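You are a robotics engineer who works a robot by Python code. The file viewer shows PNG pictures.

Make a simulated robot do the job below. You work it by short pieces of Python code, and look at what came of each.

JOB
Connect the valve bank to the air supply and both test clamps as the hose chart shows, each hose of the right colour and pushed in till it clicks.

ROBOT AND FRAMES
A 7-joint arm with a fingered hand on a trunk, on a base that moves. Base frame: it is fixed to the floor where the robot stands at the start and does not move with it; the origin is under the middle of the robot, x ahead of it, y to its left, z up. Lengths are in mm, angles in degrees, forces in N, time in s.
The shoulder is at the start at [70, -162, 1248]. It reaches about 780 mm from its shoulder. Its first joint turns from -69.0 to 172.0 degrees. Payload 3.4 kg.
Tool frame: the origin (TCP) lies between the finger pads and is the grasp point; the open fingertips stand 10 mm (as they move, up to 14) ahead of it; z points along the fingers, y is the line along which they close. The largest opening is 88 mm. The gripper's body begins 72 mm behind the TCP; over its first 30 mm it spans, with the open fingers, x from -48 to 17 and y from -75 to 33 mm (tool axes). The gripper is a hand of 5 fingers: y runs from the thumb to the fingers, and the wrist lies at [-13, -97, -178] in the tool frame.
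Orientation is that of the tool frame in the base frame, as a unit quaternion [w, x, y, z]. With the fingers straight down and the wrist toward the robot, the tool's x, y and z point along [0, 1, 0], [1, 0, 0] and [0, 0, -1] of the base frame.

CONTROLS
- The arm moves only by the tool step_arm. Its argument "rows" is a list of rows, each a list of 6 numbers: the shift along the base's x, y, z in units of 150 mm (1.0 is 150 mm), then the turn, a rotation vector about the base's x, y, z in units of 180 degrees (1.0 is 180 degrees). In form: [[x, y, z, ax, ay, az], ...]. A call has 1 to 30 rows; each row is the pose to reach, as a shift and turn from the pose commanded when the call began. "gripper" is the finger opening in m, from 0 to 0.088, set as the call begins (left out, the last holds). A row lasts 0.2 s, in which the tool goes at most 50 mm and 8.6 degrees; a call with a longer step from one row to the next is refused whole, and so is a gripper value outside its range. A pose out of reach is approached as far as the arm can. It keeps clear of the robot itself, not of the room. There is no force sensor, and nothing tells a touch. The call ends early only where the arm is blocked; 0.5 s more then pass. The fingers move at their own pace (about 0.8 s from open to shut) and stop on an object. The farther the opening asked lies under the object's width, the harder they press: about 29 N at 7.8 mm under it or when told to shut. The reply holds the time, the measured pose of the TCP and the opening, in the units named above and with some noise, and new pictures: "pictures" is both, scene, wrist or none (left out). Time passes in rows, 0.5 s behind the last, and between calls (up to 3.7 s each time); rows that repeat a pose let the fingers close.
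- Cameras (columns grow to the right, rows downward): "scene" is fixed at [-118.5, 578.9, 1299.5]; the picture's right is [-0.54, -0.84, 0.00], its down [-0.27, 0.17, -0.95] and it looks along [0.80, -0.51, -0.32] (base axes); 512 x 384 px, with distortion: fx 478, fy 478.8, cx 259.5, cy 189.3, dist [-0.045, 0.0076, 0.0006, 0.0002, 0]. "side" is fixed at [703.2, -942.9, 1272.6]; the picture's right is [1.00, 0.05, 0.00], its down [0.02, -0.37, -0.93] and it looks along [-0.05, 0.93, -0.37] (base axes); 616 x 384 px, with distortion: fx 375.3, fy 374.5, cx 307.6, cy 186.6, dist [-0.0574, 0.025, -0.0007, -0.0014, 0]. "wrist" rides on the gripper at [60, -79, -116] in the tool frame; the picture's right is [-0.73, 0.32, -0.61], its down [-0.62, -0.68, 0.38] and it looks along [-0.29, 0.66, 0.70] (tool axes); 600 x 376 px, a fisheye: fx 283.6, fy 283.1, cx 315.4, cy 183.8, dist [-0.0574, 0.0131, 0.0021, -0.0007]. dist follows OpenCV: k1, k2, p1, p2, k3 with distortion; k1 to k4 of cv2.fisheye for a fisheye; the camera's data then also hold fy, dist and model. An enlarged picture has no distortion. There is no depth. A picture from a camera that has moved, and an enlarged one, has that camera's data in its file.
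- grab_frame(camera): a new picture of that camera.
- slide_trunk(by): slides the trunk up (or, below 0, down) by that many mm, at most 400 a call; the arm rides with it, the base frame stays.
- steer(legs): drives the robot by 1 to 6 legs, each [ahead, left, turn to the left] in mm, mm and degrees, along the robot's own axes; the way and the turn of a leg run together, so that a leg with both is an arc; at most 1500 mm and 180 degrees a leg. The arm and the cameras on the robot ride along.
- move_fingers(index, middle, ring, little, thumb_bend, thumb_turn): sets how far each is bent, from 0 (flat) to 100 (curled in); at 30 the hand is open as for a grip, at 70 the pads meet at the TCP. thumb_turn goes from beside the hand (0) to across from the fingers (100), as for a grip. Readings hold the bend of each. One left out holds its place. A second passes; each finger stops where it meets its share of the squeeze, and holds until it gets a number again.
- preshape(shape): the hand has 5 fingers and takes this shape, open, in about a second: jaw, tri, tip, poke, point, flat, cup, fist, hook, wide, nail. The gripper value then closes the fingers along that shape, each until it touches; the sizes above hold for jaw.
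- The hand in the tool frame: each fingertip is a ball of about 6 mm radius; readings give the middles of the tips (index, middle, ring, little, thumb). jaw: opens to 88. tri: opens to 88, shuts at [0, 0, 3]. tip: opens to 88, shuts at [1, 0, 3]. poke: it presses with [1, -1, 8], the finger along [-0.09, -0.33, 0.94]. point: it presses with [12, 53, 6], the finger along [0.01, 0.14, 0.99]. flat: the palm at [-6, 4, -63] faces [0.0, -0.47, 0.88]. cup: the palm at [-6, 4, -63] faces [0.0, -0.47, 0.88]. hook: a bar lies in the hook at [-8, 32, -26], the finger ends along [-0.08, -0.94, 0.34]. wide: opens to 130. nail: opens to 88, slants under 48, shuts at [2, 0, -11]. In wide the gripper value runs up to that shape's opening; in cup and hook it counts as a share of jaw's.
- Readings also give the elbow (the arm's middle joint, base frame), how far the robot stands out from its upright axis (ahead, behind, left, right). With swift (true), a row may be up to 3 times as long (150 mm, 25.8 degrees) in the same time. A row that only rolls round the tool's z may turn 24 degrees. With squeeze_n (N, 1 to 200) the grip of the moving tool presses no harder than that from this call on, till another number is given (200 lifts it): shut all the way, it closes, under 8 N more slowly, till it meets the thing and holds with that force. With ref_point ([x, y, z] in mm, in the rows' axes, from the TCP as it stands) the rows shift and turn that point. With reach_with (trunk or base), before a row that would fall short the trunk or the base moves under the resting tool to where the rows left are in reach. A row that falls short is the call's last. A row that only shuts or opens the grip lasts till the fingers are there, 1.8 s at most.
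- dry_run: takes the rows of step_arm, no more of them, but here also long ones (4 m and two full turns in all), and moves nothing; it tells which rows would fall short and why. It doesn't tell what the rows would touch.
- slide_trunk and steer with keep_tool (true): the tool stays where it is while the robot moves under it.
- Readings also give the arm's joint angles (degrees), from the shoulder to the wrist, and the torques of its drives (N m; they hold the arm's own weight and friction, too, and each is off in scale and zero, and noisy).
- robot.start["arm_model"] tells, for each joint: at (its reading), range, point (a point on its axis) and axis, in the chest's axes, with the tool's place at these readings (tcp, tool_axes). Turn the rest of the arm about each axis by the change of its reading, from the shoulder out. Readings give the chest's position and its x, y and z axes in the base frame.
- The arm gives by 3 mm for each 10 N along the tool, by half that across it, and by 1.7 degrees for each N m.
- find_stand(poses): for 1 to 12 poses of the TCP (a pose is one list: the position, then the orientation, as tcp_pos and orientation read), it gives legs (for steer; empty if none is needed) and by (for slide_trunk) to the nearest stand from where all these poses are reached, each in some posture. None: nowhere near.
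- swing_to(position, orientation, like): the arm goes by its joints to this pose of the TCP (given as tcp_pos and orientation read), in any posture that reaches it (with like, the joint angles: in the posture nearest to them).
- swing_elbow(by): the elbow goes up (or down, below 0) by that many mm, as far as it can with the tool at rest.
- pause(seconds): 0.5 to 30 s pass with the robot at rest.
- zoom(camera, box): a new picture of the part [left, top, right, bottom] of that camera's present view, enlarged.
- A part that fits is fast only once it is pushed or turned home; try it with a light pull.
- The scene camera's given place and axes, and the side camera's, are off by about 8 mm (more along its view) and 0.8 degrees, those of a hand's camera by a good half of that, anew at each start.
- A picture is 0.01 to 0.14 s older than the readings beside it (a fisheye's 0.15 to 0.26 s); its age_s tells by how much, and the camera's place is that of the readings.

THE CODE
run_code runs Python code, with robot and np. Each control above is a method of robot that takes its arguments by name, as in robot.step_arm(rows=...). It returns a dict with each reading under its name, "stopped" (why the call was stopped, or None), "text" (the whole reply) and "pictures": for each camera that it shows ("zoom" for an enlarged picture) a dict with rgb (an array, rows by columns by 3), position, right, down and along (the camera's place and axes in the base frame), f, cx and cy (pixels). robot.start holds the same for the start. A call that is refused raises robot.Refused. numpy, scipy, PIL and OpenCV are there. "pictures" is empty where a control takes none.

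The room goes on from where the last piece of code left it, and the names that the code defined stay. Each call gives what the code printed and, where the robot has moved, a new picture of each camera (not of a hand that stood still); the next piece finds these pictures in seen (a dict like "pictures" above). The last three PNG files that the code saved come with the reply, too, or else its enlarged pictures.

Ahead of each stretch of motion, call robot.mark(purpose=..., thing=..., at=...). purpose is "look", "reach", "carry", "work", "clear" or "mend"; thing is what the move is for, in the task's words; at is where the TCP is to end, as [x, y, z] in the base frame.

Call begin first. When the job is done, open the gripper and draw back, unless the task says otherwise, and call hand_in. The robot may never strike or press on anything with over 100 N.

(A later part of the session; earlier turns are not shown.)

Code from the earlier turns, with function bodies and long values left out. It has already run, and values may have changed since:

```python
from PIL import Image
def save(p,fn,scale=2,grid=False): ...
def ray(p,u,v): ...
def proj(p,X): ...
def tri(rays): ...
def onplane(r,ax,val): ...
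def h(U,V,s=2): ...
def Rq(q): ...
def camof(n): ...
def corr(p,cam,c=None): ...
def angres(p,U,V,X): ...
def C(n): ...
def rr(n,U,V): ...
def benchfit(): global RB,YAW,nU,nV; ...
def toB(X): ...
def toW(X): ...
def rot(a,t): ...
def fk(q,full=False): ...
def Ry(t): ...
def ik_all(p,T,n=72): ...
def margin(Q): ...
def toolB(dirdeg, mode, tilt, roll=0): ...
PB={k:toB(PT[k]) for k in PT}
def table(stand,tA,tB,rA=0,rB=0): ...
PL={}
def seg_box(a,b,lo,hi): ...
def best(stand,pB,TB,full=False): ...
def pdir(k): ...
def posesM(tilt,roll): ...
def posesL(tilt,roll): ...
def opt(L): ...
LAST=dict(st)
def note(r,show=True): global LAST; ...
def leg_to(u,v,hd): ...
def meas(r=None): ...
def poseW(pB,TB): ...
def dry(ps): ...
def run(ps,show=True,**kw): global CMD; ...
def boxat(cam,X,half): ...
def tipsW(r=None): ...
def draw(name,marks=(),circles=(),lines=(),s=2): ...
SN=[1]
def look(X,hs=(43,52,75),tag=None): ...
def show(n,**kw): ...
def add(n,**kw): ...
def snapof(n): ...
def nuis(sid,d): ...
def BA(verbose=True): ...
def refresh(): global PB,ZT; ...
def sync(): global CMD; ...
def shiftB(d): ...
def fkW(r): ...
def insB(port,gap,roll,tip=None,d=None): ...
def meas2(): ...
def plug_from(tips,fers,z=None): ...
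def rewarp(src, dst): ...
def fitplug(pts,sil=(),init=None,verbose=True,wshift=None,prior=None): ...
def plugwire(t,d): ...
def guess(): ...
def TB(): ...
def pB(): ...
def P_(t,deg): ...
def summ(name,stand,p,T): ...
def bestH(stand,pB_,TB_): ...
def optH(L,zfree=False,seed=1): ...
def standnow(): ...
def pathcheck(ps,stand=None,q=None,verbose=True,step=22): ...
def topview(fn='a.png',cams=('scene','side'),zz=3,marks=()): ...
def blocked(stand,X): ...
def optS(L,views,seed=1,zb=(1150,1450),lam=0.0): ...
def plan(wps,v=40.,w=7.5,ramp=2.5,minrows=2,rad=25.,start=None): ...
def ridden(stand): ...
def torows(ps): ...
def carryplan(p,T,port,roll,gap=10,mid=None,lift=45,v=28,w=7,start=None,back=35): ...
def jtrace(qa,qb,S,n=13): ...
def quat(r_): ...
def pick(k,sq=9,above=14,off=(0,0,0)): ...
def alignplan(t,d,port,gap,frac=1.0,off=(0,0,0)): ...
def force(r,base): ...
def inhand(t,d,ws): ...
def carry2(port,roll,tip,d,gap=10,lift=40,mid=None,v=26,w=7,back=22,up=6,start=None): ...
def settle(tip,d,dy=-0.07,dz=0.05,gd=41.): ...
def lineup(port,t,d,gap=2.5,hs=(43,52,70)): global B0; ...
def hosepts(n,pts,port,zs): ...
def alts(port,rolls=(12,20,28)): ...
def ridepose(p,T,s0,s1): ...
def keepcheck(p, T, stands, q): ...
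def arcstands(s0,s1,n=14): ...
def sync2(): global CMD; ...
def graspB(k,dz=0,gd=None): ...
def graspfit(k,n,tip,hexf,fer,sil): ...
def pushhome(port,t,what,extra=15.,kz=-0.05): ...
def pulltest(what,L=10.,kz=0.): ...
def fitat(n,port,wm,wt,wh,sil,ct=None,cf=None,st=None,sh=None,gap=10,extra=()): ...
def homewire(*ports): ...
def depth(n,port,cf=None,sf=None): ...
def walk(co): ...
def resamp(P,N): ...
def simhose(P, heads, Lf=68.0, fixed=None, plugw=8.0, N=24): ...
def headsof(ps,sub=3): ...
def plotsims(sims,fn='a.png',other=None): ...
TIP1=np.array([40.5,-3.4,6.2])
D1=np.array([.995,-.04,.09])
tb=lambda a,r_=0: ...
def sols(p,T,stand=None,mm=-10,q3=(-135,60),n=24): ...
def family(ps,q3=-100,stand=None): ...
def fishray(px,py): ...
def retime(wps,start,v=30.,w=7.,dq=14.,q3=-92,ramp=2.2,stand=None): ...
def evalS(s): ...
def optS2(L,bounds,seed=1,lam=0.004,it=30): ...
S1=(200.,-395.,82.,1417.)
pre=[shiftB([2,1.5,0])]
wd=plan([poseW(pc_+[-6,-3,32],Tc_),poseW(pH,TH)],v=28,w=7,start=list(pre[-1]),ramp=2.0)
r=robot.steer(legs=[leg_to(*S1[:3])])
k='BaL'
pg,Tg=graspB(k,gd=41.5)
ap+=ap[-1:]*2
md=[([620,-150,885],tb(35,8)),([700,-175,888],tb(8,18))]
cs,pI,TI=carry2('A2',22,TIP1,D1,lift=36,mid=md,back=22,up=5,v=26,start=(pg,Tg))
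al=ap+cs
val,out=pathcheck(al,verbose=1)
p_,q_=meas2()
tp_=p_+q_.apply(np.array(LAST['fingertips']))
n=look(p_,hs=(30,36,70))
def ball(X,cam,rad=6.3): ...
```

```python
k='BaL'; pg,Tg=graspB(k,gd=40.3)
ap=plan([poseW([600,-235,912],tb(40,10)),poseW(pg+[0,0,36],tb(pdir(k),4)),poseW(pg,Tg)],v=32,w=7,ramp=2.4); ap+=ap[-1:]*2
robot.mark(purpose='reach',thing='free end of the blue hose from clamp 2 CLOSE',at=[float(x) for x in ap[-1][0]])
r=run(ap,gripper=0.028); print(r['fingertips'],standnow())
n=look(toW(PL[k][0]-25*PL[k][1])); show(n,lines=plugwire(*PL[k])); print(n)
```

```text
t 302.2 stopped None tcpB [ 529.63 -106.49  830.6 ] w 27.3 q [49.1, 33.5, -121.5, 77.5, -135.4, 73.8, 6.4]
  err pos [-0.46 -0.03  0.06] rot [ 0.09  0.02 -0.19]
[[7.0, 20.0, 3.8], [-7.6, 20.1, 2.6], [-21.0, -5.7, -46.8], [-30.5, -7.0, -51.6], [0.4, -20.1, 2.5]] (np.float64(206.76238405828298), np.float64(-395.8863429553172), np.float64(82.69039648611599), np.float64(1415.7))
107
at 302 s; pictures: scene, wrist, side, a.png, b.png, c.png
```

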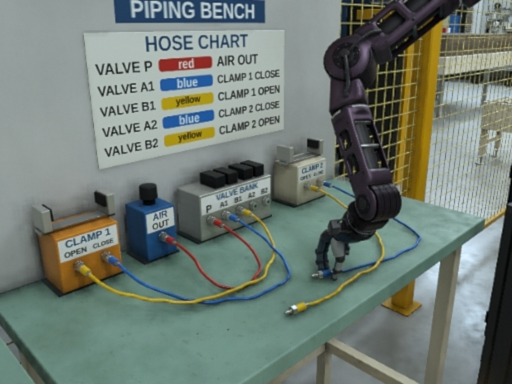

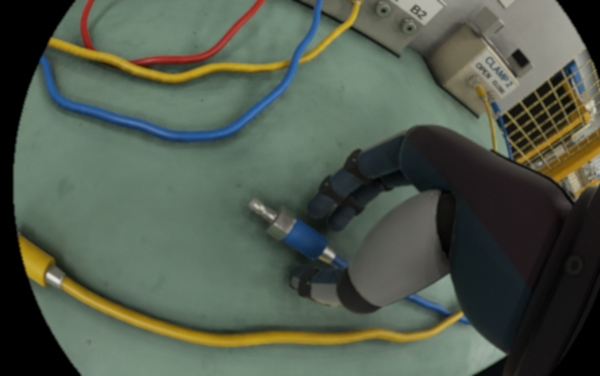

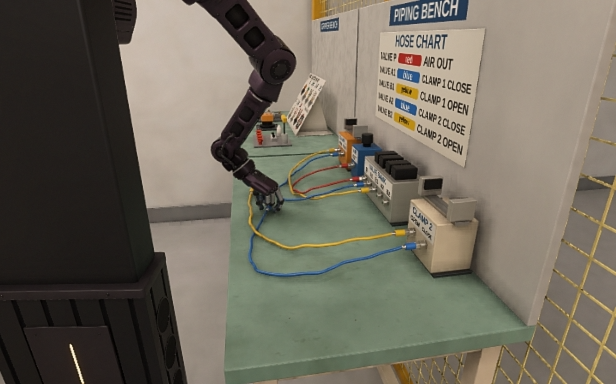

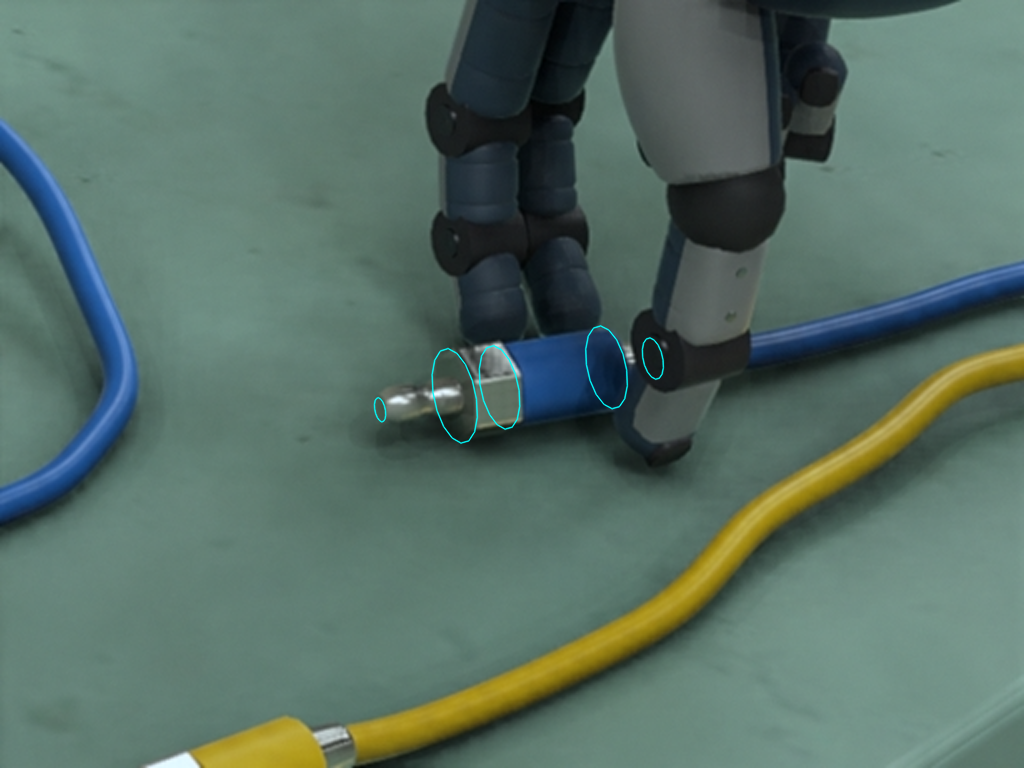

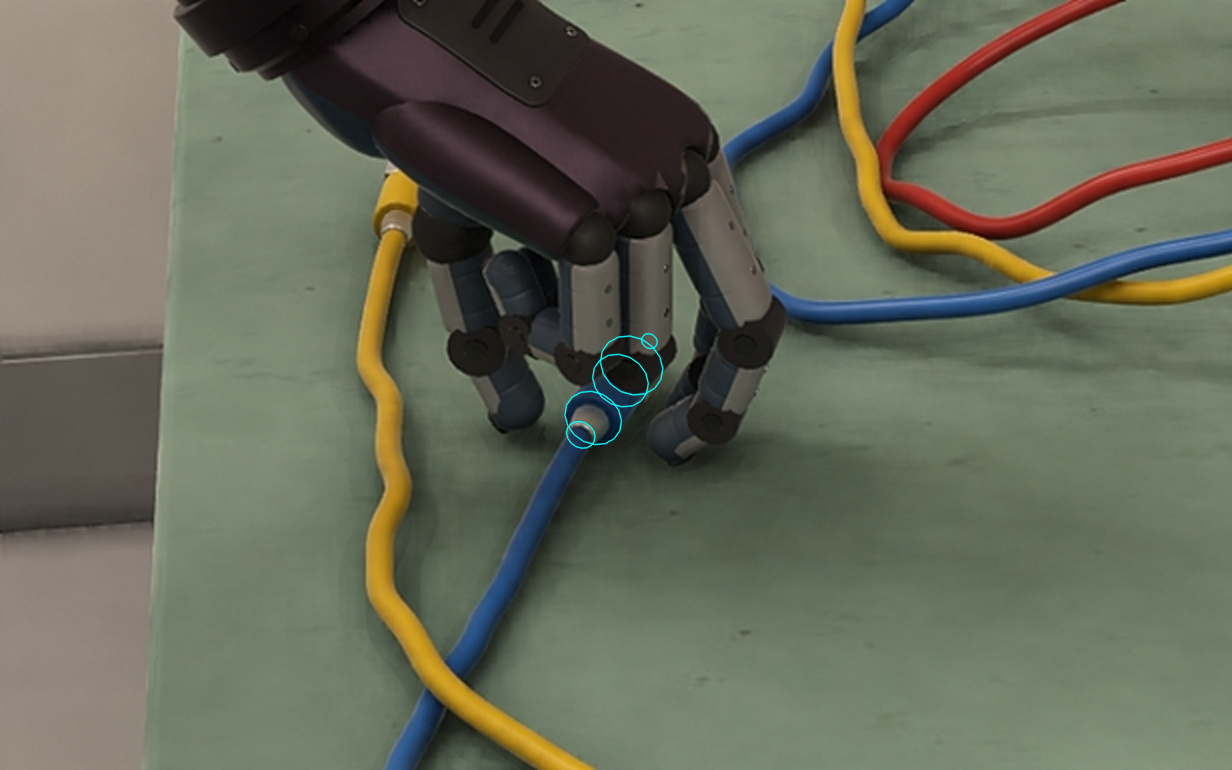

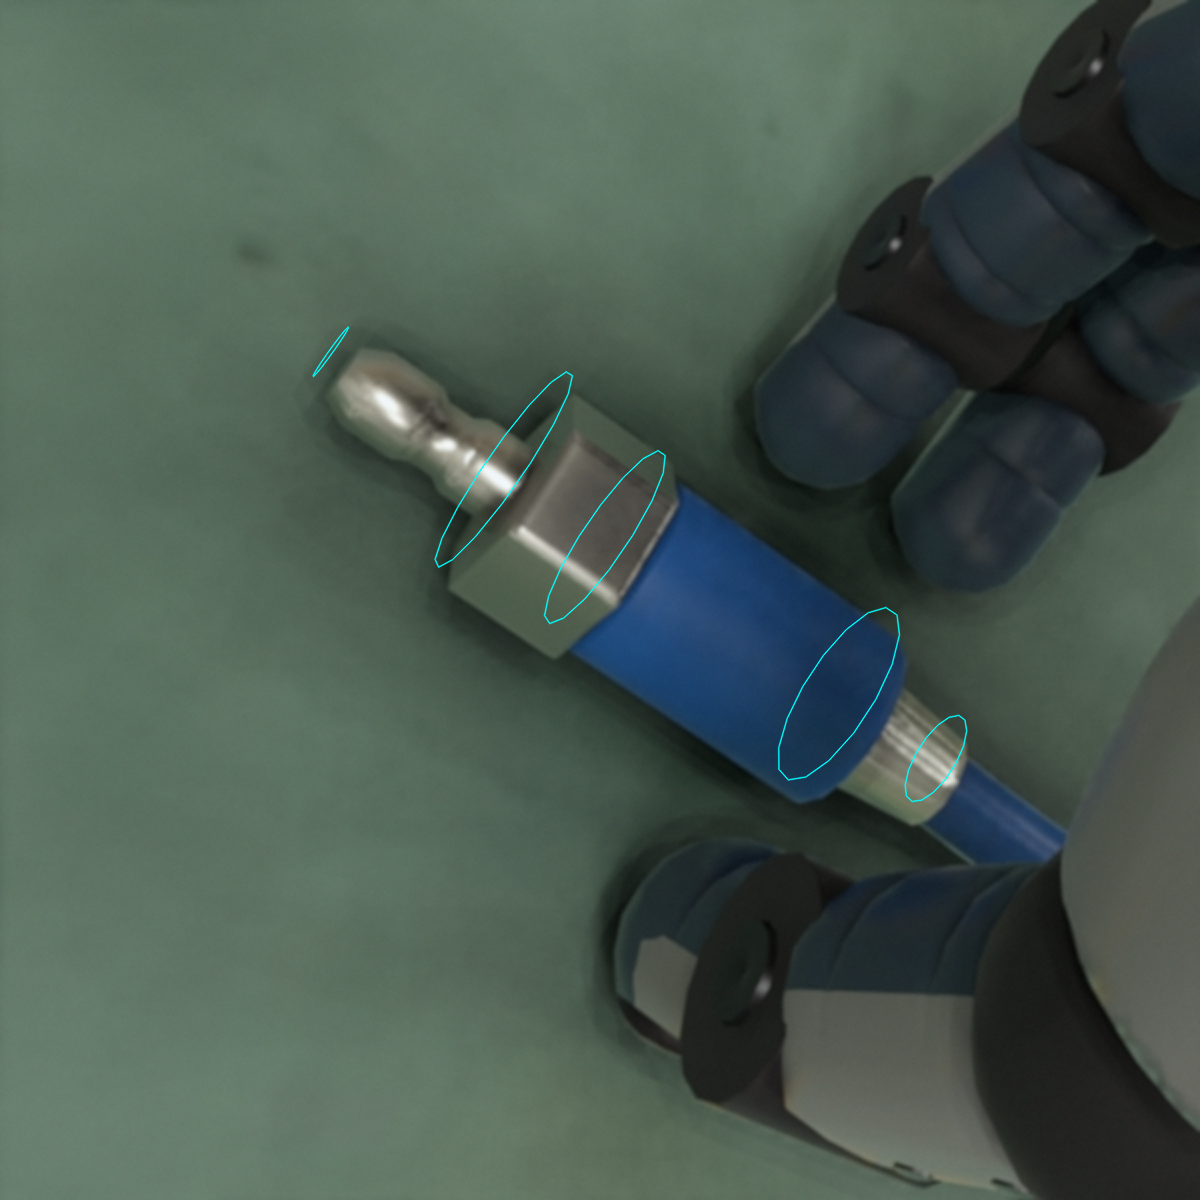

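```python
gd_,off_=graspfit('BaL',107,(342,374),(513,491),(940,792),[(706,504),(870,618),(598,668),(768,786)])
if 39.8<gd_<42.8 and abs(off_[1]+1.5)<2:
    r=run([shiftB([0,0,0])],gripper=0.0,squeeze_n=9); print(r['fingertips'],r['bend'])
    n=look(toW(PL[k][0]-25*PL[k][1])); Image.fromarray(draw(f'w{n}')).save('c.png'); print(n)
```

```text
tip [544.84 -69.02 829.25] yaw,pitch [66.86  1.64] wshift [1.37 1.07 0.75] sd [0.25 0.31 0.27 0.34 0.41] maxres 2.0
GD 39.3 axis at TCP [ 0.   -2.05  2.77] dir [1.   0.01 0.09]
at 302 s; pictures: none, as the robot has not moved
```

```python
sh=-2.4*PL[k][1]+[0,0,-0.8]
r=run([shiftB(sh)])
r=run([shiftB([0,0,0])],gripper=0.0,squeeze_n=9); print(r['fingertips'],r['bend'])
n=look(toW(PL[k][0]-25*PL[k][1])); Image.fromarray(draw(f'w{n}')).save('c.png'); print(n)
```

```text
t 302.7 stopped None tcpB [ 530.42 -107.08  830.8 ] w 27.4 q [49.0, 33.5, -121.5, 77.5, -135.5, 73.9, 6.5]
  err pos [1.24 1.6  1.12] rot [ 0.14 -0.08 -0.19]
t 304.0 stopped None tcpB [ 529.75 -108.67  830.5 ] w 7.7 q [49.0, 33.6, -121.6, 77.7, -135.5, 73.9, 6.6]
  err pos [0.58 0.01 0.82] rot [ 0.04 -0.13 -0.2 ]
[[8.4, 8.6, 3.5], [-6.6, 6.4, 3.0], [-21.0, -5.7, -46.8], [-30.5, -7.0, -51.6], [-0.2, -15.0, 3.0]] [66.0, 70.0, 95.0, 96.0, 63.0, 100.0]
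108
at 304 s; pictures: scene, wrist, side, c.png
```

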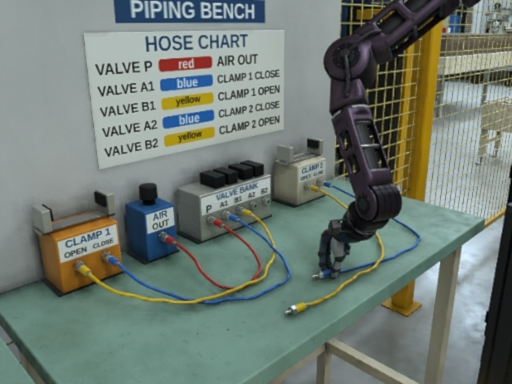

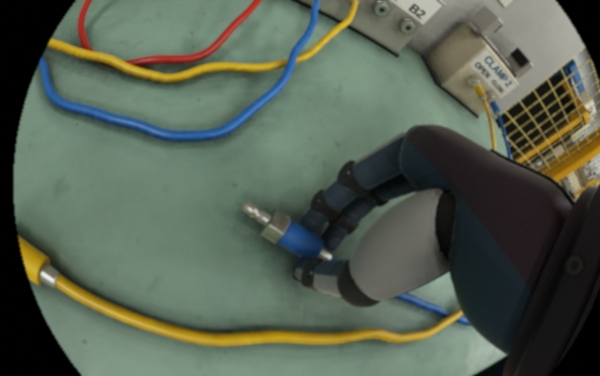

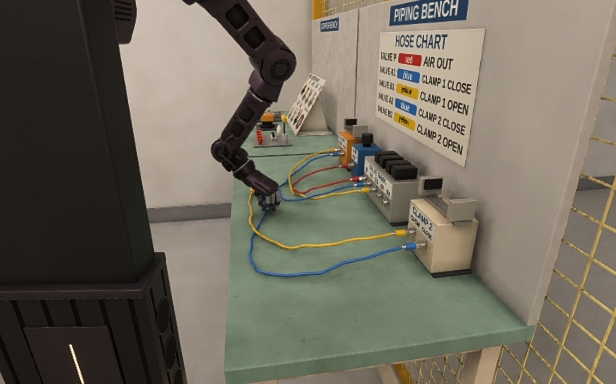

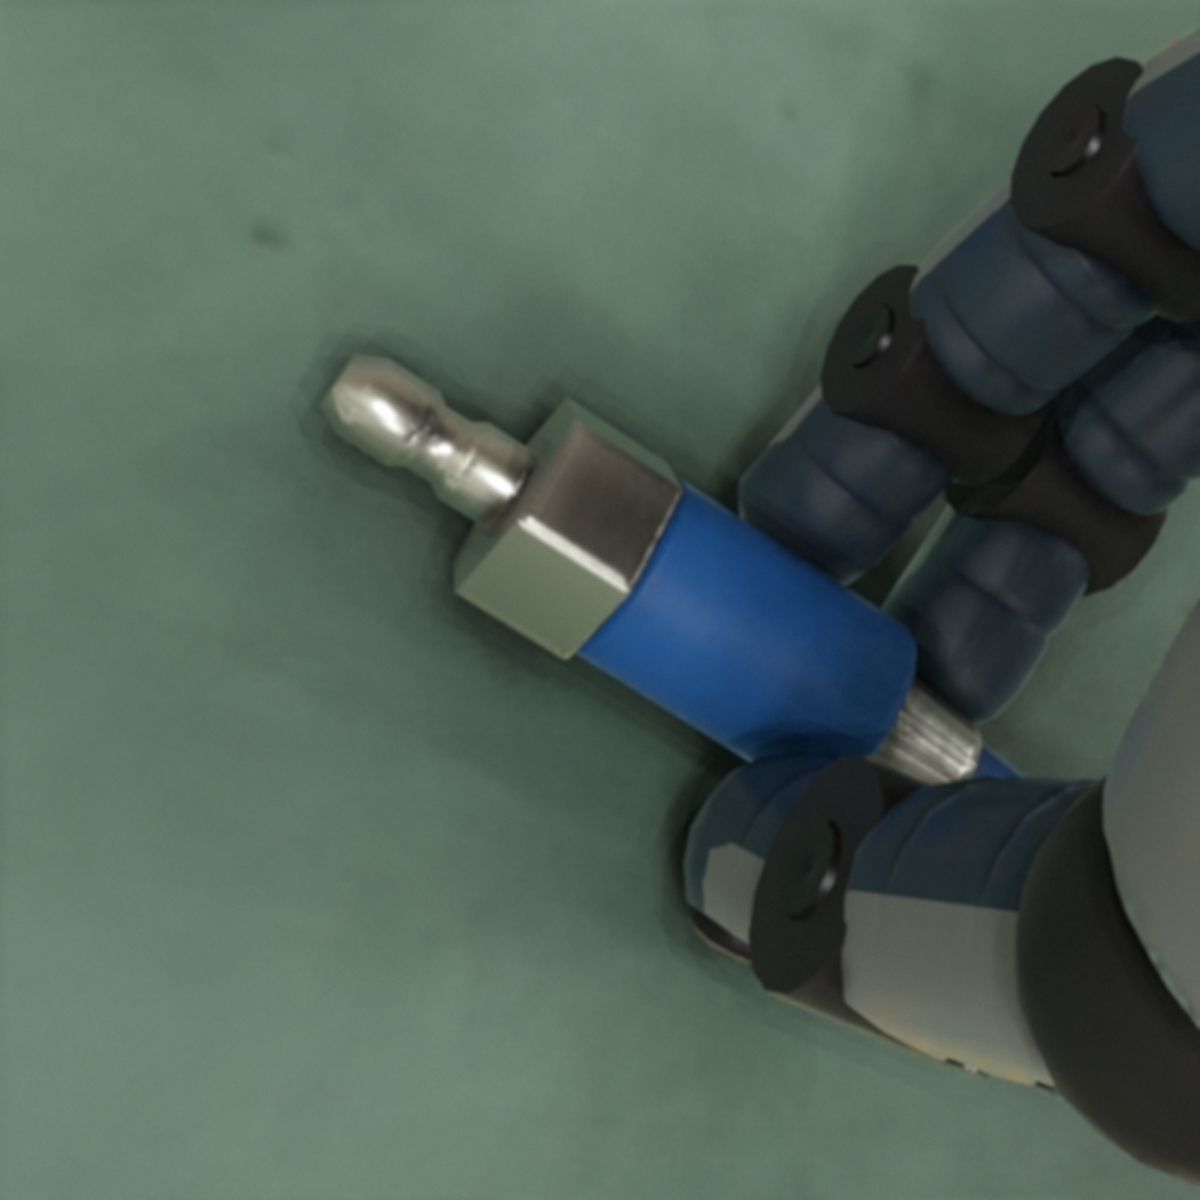

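```python
md=[([620,-152,884],tb(35,10)),([700,-177,887],tb(8,20))]
cs,pI,TI=carry2('A2',24,np.array([41.3,-3.6,6.6]),np.array([.995,-.05,.1]),lift=32,mid=md,back=22,up=5,v=24)
d_=dry(cs)
if 'every row is in reach' in d_['text']:
    robot.mark(purpose='carry',thing='blue hose plug to valve A2',at=[float(x) for x in cs[-1][0]])
    r=run(cs); print(r['fingertips'],r['joint torques'])
    n=look(meas()[0]+toW(np.array([25,0,0.])),hs=(43,52,70)); show(n,marks=[toW(PB['A2'])]); print(n)
```

```text
dry 19 every row is in reach
fingertips at the last pose, as now bent (base frame): [[795.0, -15.0, 871.0], [780.0, -15.0, 872.0], [764.0, -27.0, 923.0], [754.0, -30.0, 927.0], [784.0, 4.0, 881.0]]
t 308.3 stopped None tcpB [ 765.23 -179.69  877.9 ] w 5.8 q [41.0, 64.6, -101.6, 56.1, -82.3, 44.2, -9.6]
  err pos [0.58 1.59 0.06] rot [-0.16  0.23  0.07]
[[8.2, 7.6, 3.9], [-7.8, 5.7, 3.9], [-20.2, -4.1, -56.1], [-30.3, -4.9, -58.9], [-0.6, -13.5, 2.7]] [6.87, 8.43, 2.38, -0.72, -0.19, -0.01, 0.06]
109
at 308 s; pictures: scene, wrist, side, a.png, b.png, c.png
```

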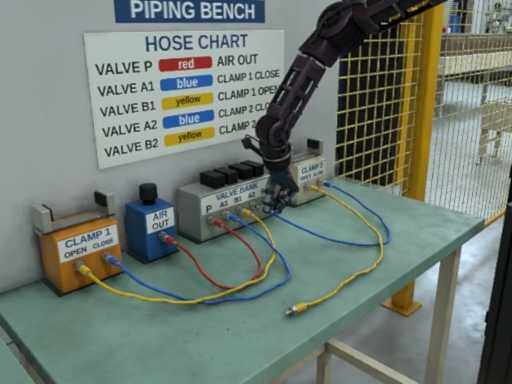

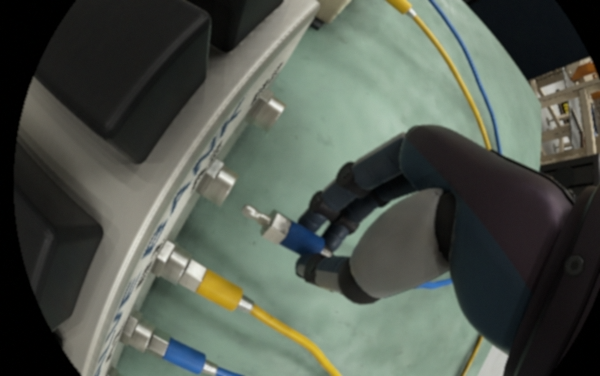

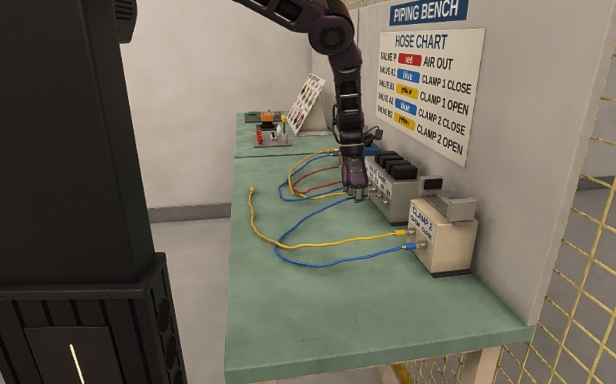

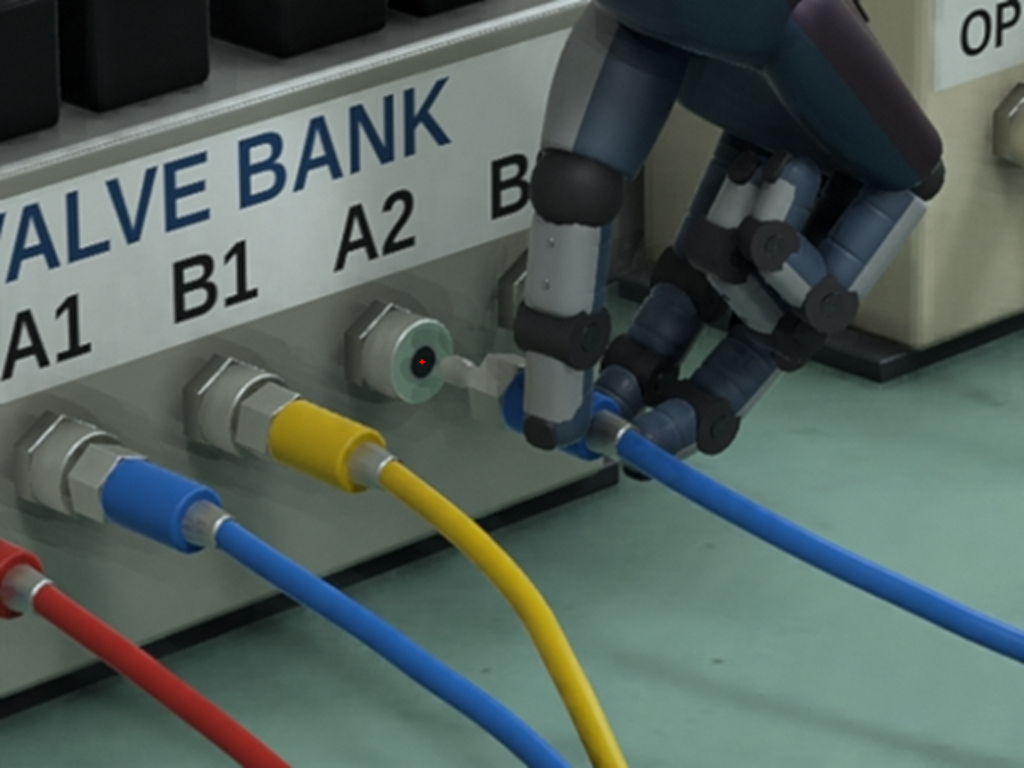

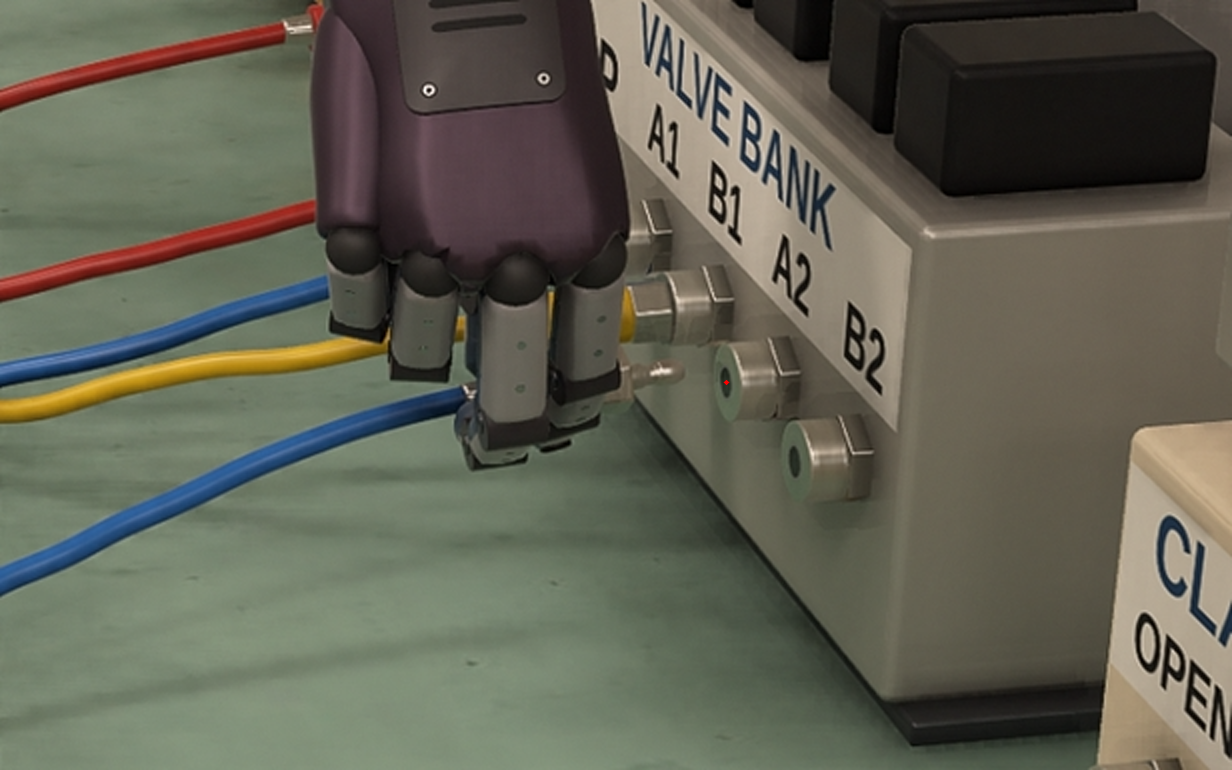

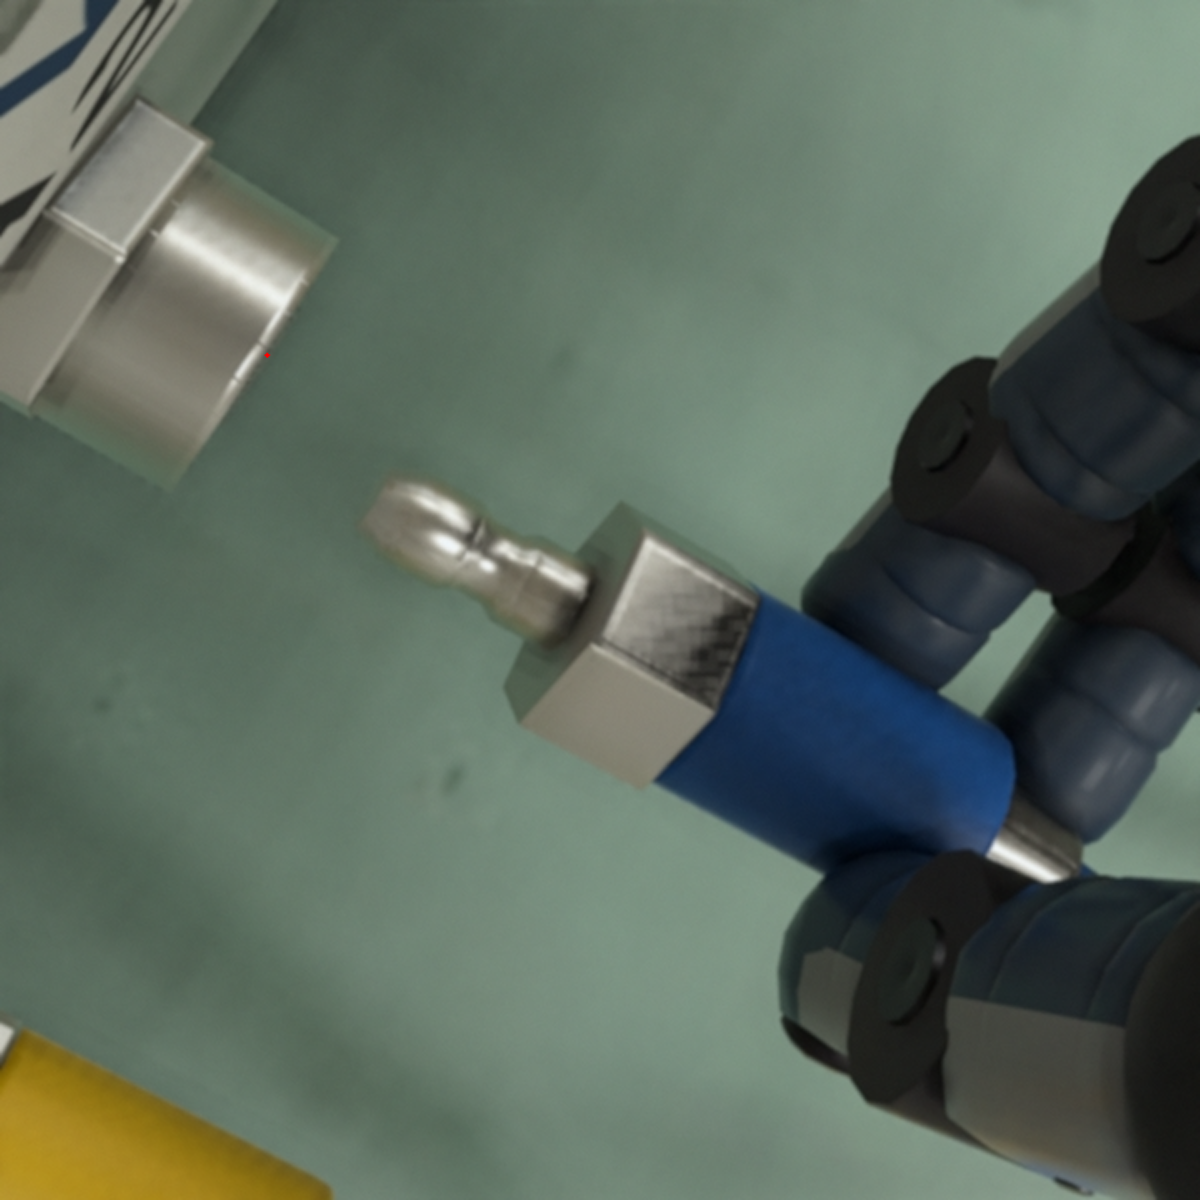

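```python
t,d,ws=fitat(109,'A2',(254,366),(374,504),(563,599),[(780,603),(990,722),(680,795),(800,859)],ct=(449,366),cf=(628,443),st=(683,370),sh=(629,378))
```

```text
tip [ 807.02 -176.15  878.65] yaw,pitch [1.8  4.02] wshift [ 0.01 -1.18  1.36] sd [0.18 0.23 0.24 0.34 0.53] maxres 2.9
tip-port [-9.51  2.76  2.43] inhand (array([41.35, -6.28,  6.35]), array([ 0.99, -0.11,  0.04]))
at 308 s; pictures: a.png, b.png, c.png
```

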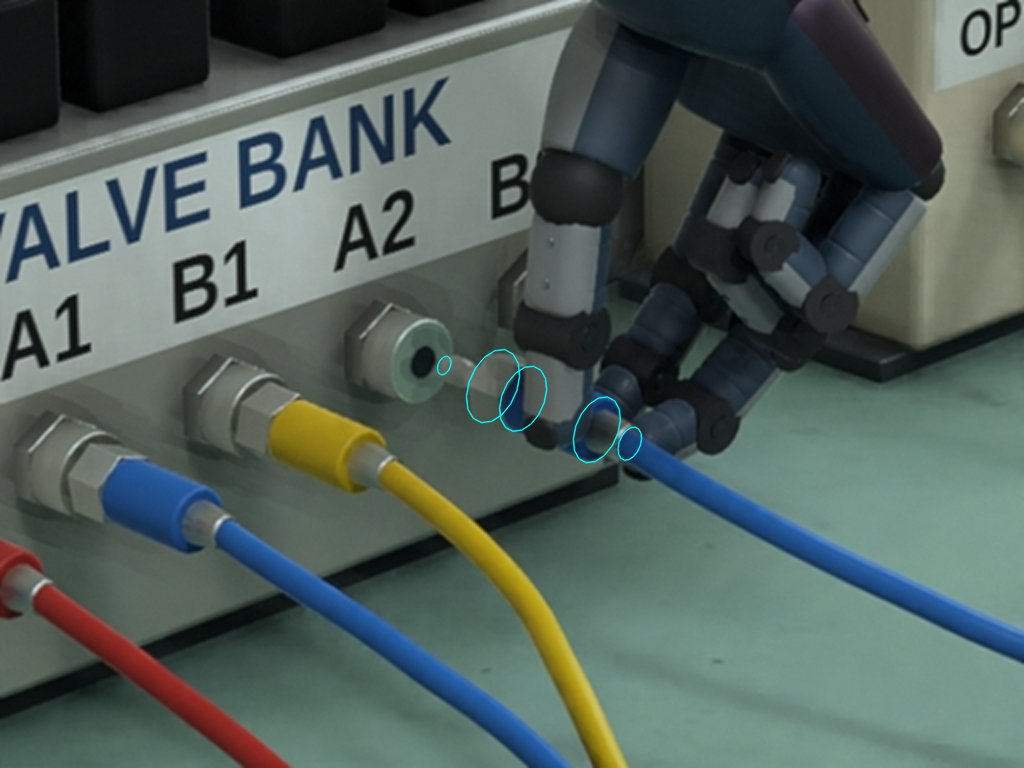

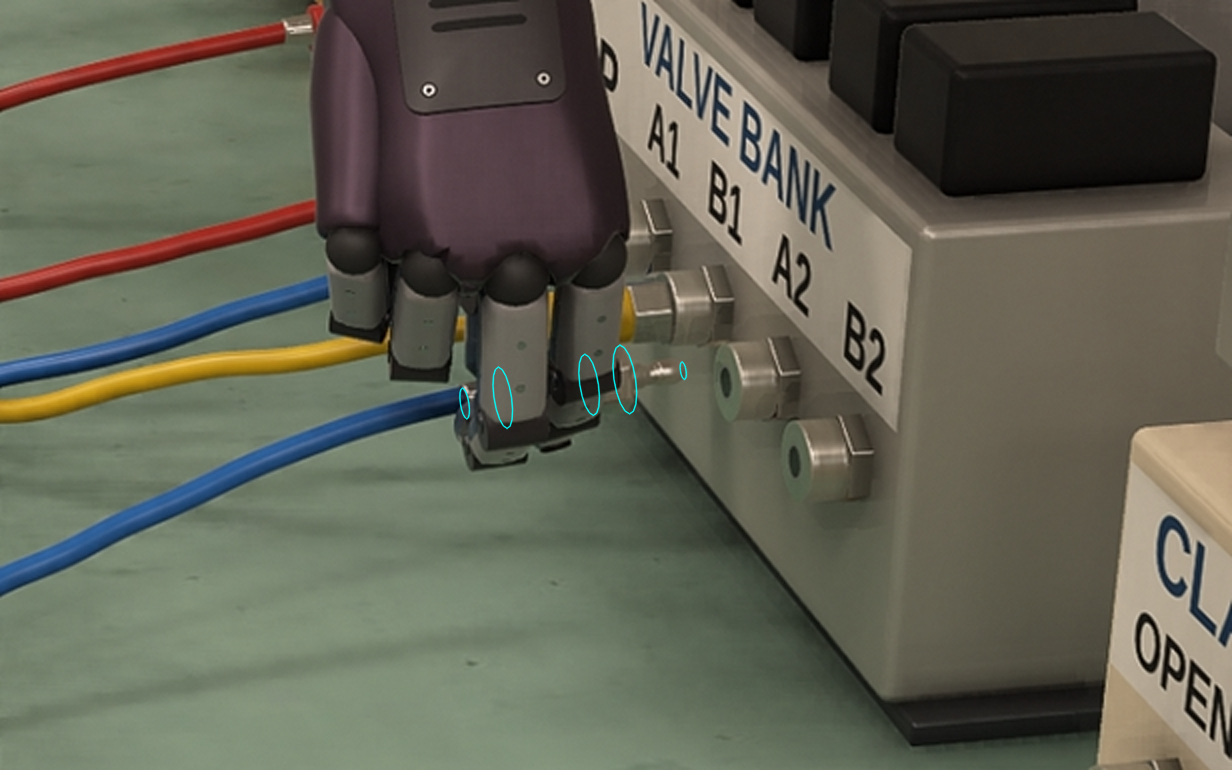

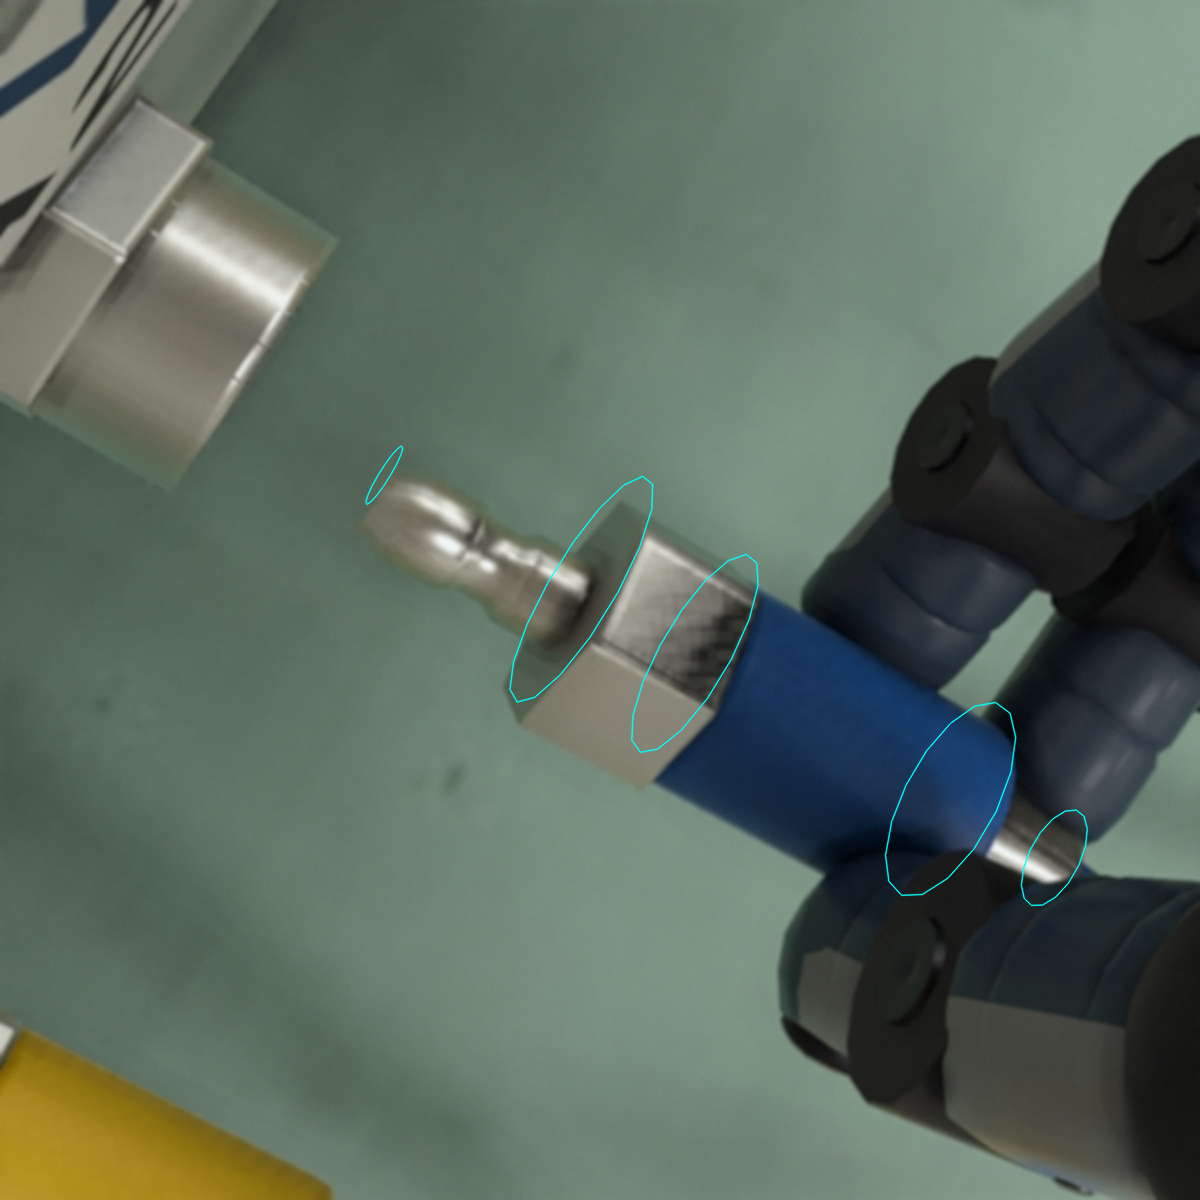

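```python
lineup('A2',t,d,gap=2.8)
```

```text
[ 6.61 -1.43  0.55]
t 309.4 stopped None tcpB [ 771.47 -182.93  876.6 ] w 5.8 q [38.7, 63.1, -97.8, 48.6, -73.3, 47.9, -20.1]
  err pos [ 0.21 -0.22 -1.79] rot [-0.25  0.05  0.08]
[[8.2, 7.6, 3.9], [-7.8, 5.7, 3.9], [-20.2, -4.1, -56.1], [-30.3, -4.9, -58.9], [-0.6, -13.5, 2.7]] [6.85, 8.69, 2.27, -0.94, -0.19, -0.01, 0.06]
110
at 309 s; pictures: scene, wrist, side, a.png, b.png, c.png
```

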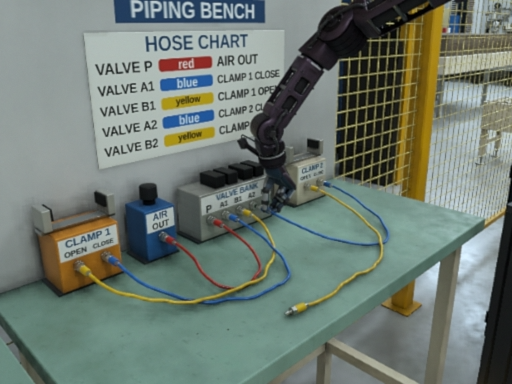

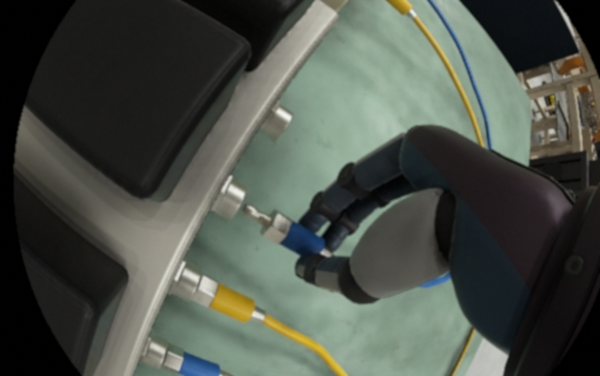

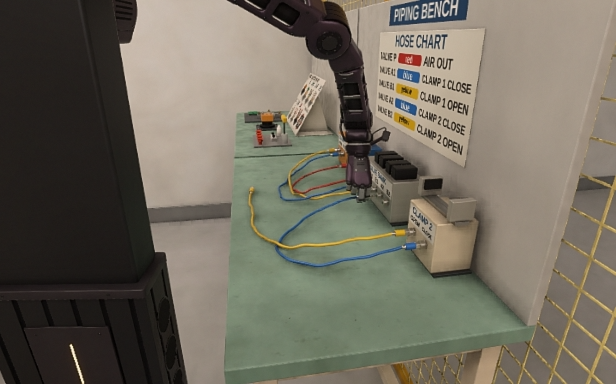

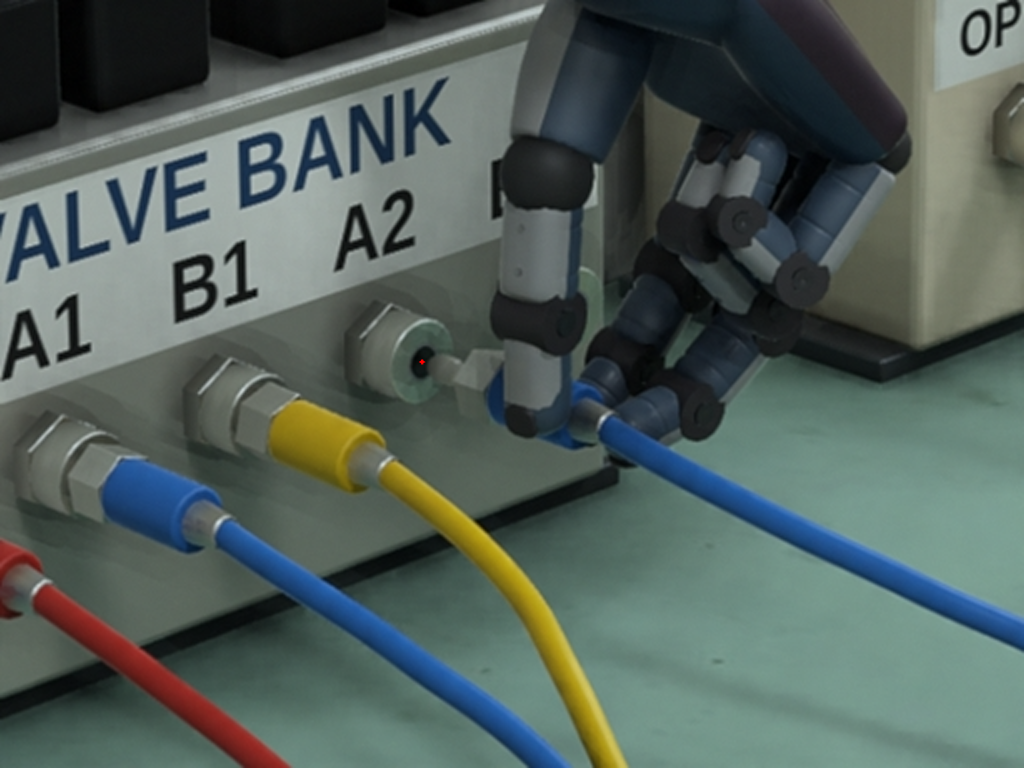

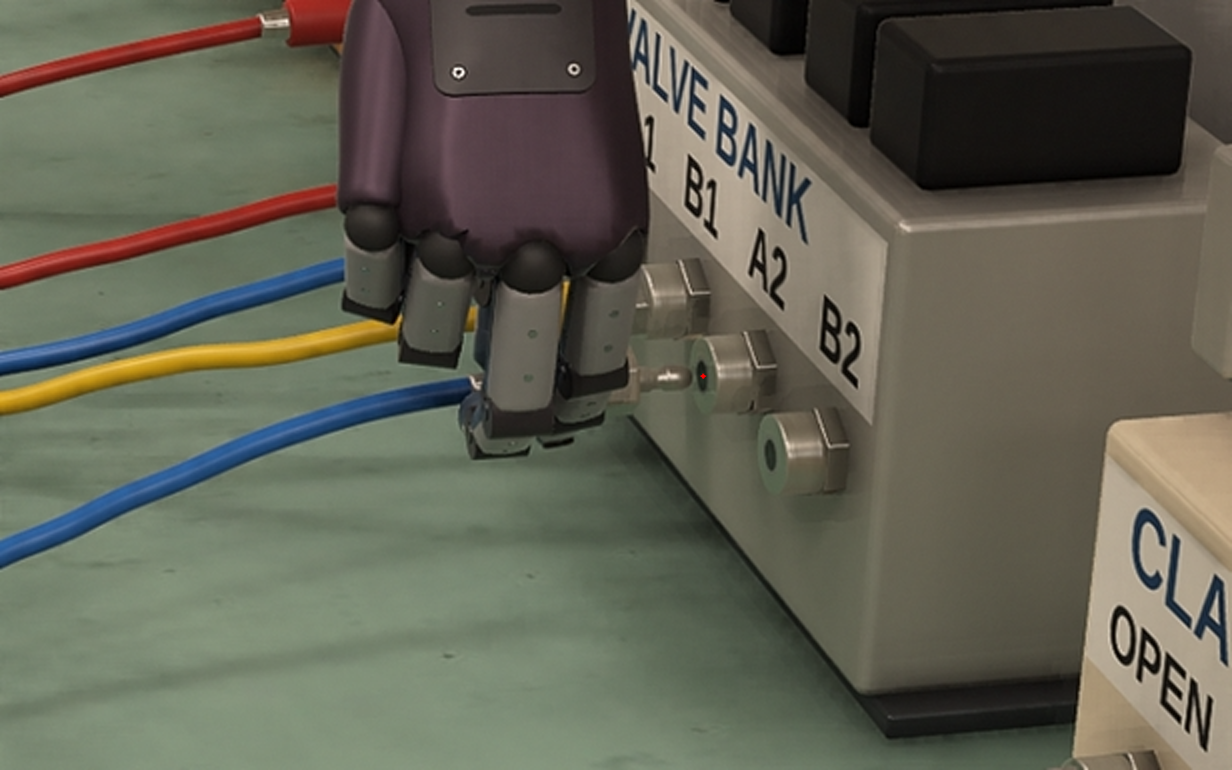

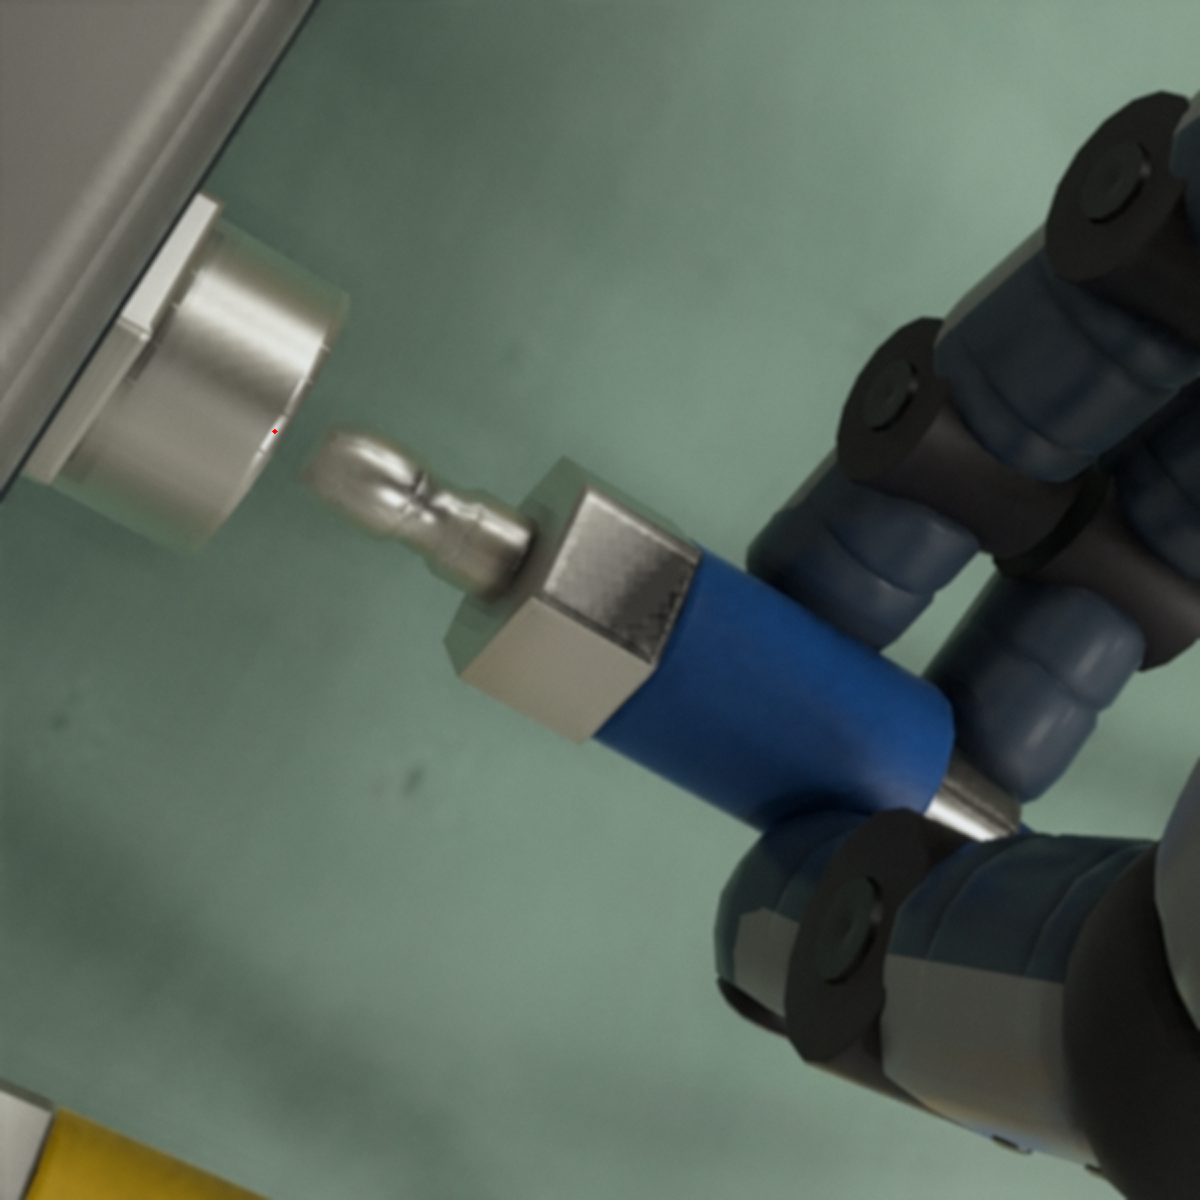

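```python
t,d,ws=fitat(110,'A2',(270,422),(316,454),(504,552),[(720,559),(930,679),(620,752),(740,816)],ct=(433,366),cf=(608,427),st=(692,377),sh=(637,383),gap=3)
d_=dry([shiftB([x,0,0]) for x in (10,20,32)])
e=t-PB['A2']
if np.hypot(e[1],e[2])<1.3 and d[0]>0.999 and 'every row is in reach' in d_['text']:
    pushhome('A2',t,'push the blue hose plug into valve A2 till it clicks',extra=19.,kz=-0.04); show(SN[0],lines=homewire('A2','B1'))
```

```text
tip [ 813.99 -179.14  875.9 ] yaw,pitch [-0.28 -0.31] wshift [0.02 0.25 1.67] sd [0.18 0.23 0.24 0.34 0.52] maxres 2.2
tip-port [-2.54 -0.23 -0.32] inhand (array([41.65, -6.6 ,  6.02]), array([ 0.99, -0.1 ,  0.05]))
dry 3 every row is in reach
fingertips at the last pose, as now bent (base frame): [[832.0, -8.0, 872.0], [816.0, -8.0, 872.0], [805.0, -23.0, 930.0], [795.0, -25.0, 934.0], [821.0, 10.0, 881.0]]
t 310.7 stopped None tcpB [ 777.09 -182.55  878.6 ] w 5.4 q [38.2, 62.3, -97.0, 45.5, -71.9, 48.9, -22.9]
  err pos [-1.71 -0.06 -0.11] rot [-0.25  0.03  0.19]
[[8.2, 7.6, 3.9], [-7.8, 5.7, 3.9], [-20.2, -4.1, -56.1], [-30.3, -4.9, -58.9], [-0.6, -13.5, 2.7]] [6.1, 9.61, 2.56, -2.16, -0.24, -0.14, 0.05] [0.33 1.   7.68]
t 312.3 stopped None tcpB [ 791.76 -182.96  878.  ] w 5.3 q [36.5, 58.1, -93.8, 33.7, -67.0, 52.3, -32.6]
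  err pos [-6.04 -0.48  0.05] rot [0.05 0.45 0.17]
[[7.4, 8.0, 3.3], [-6.8, 7.5, 3.9], [-20.2, -4.1, -56.1], [-30.3, -4.9, -58.9], [-2.7, -12.5, 2.1]] [8.39, 14.58, 2.51, -5.74, -1.24, -1.64, 0.27] [10.86  1.82  5.86]
111
at 312 s; pictures: scene, wrist, side, a.png, b.png, c.png
```

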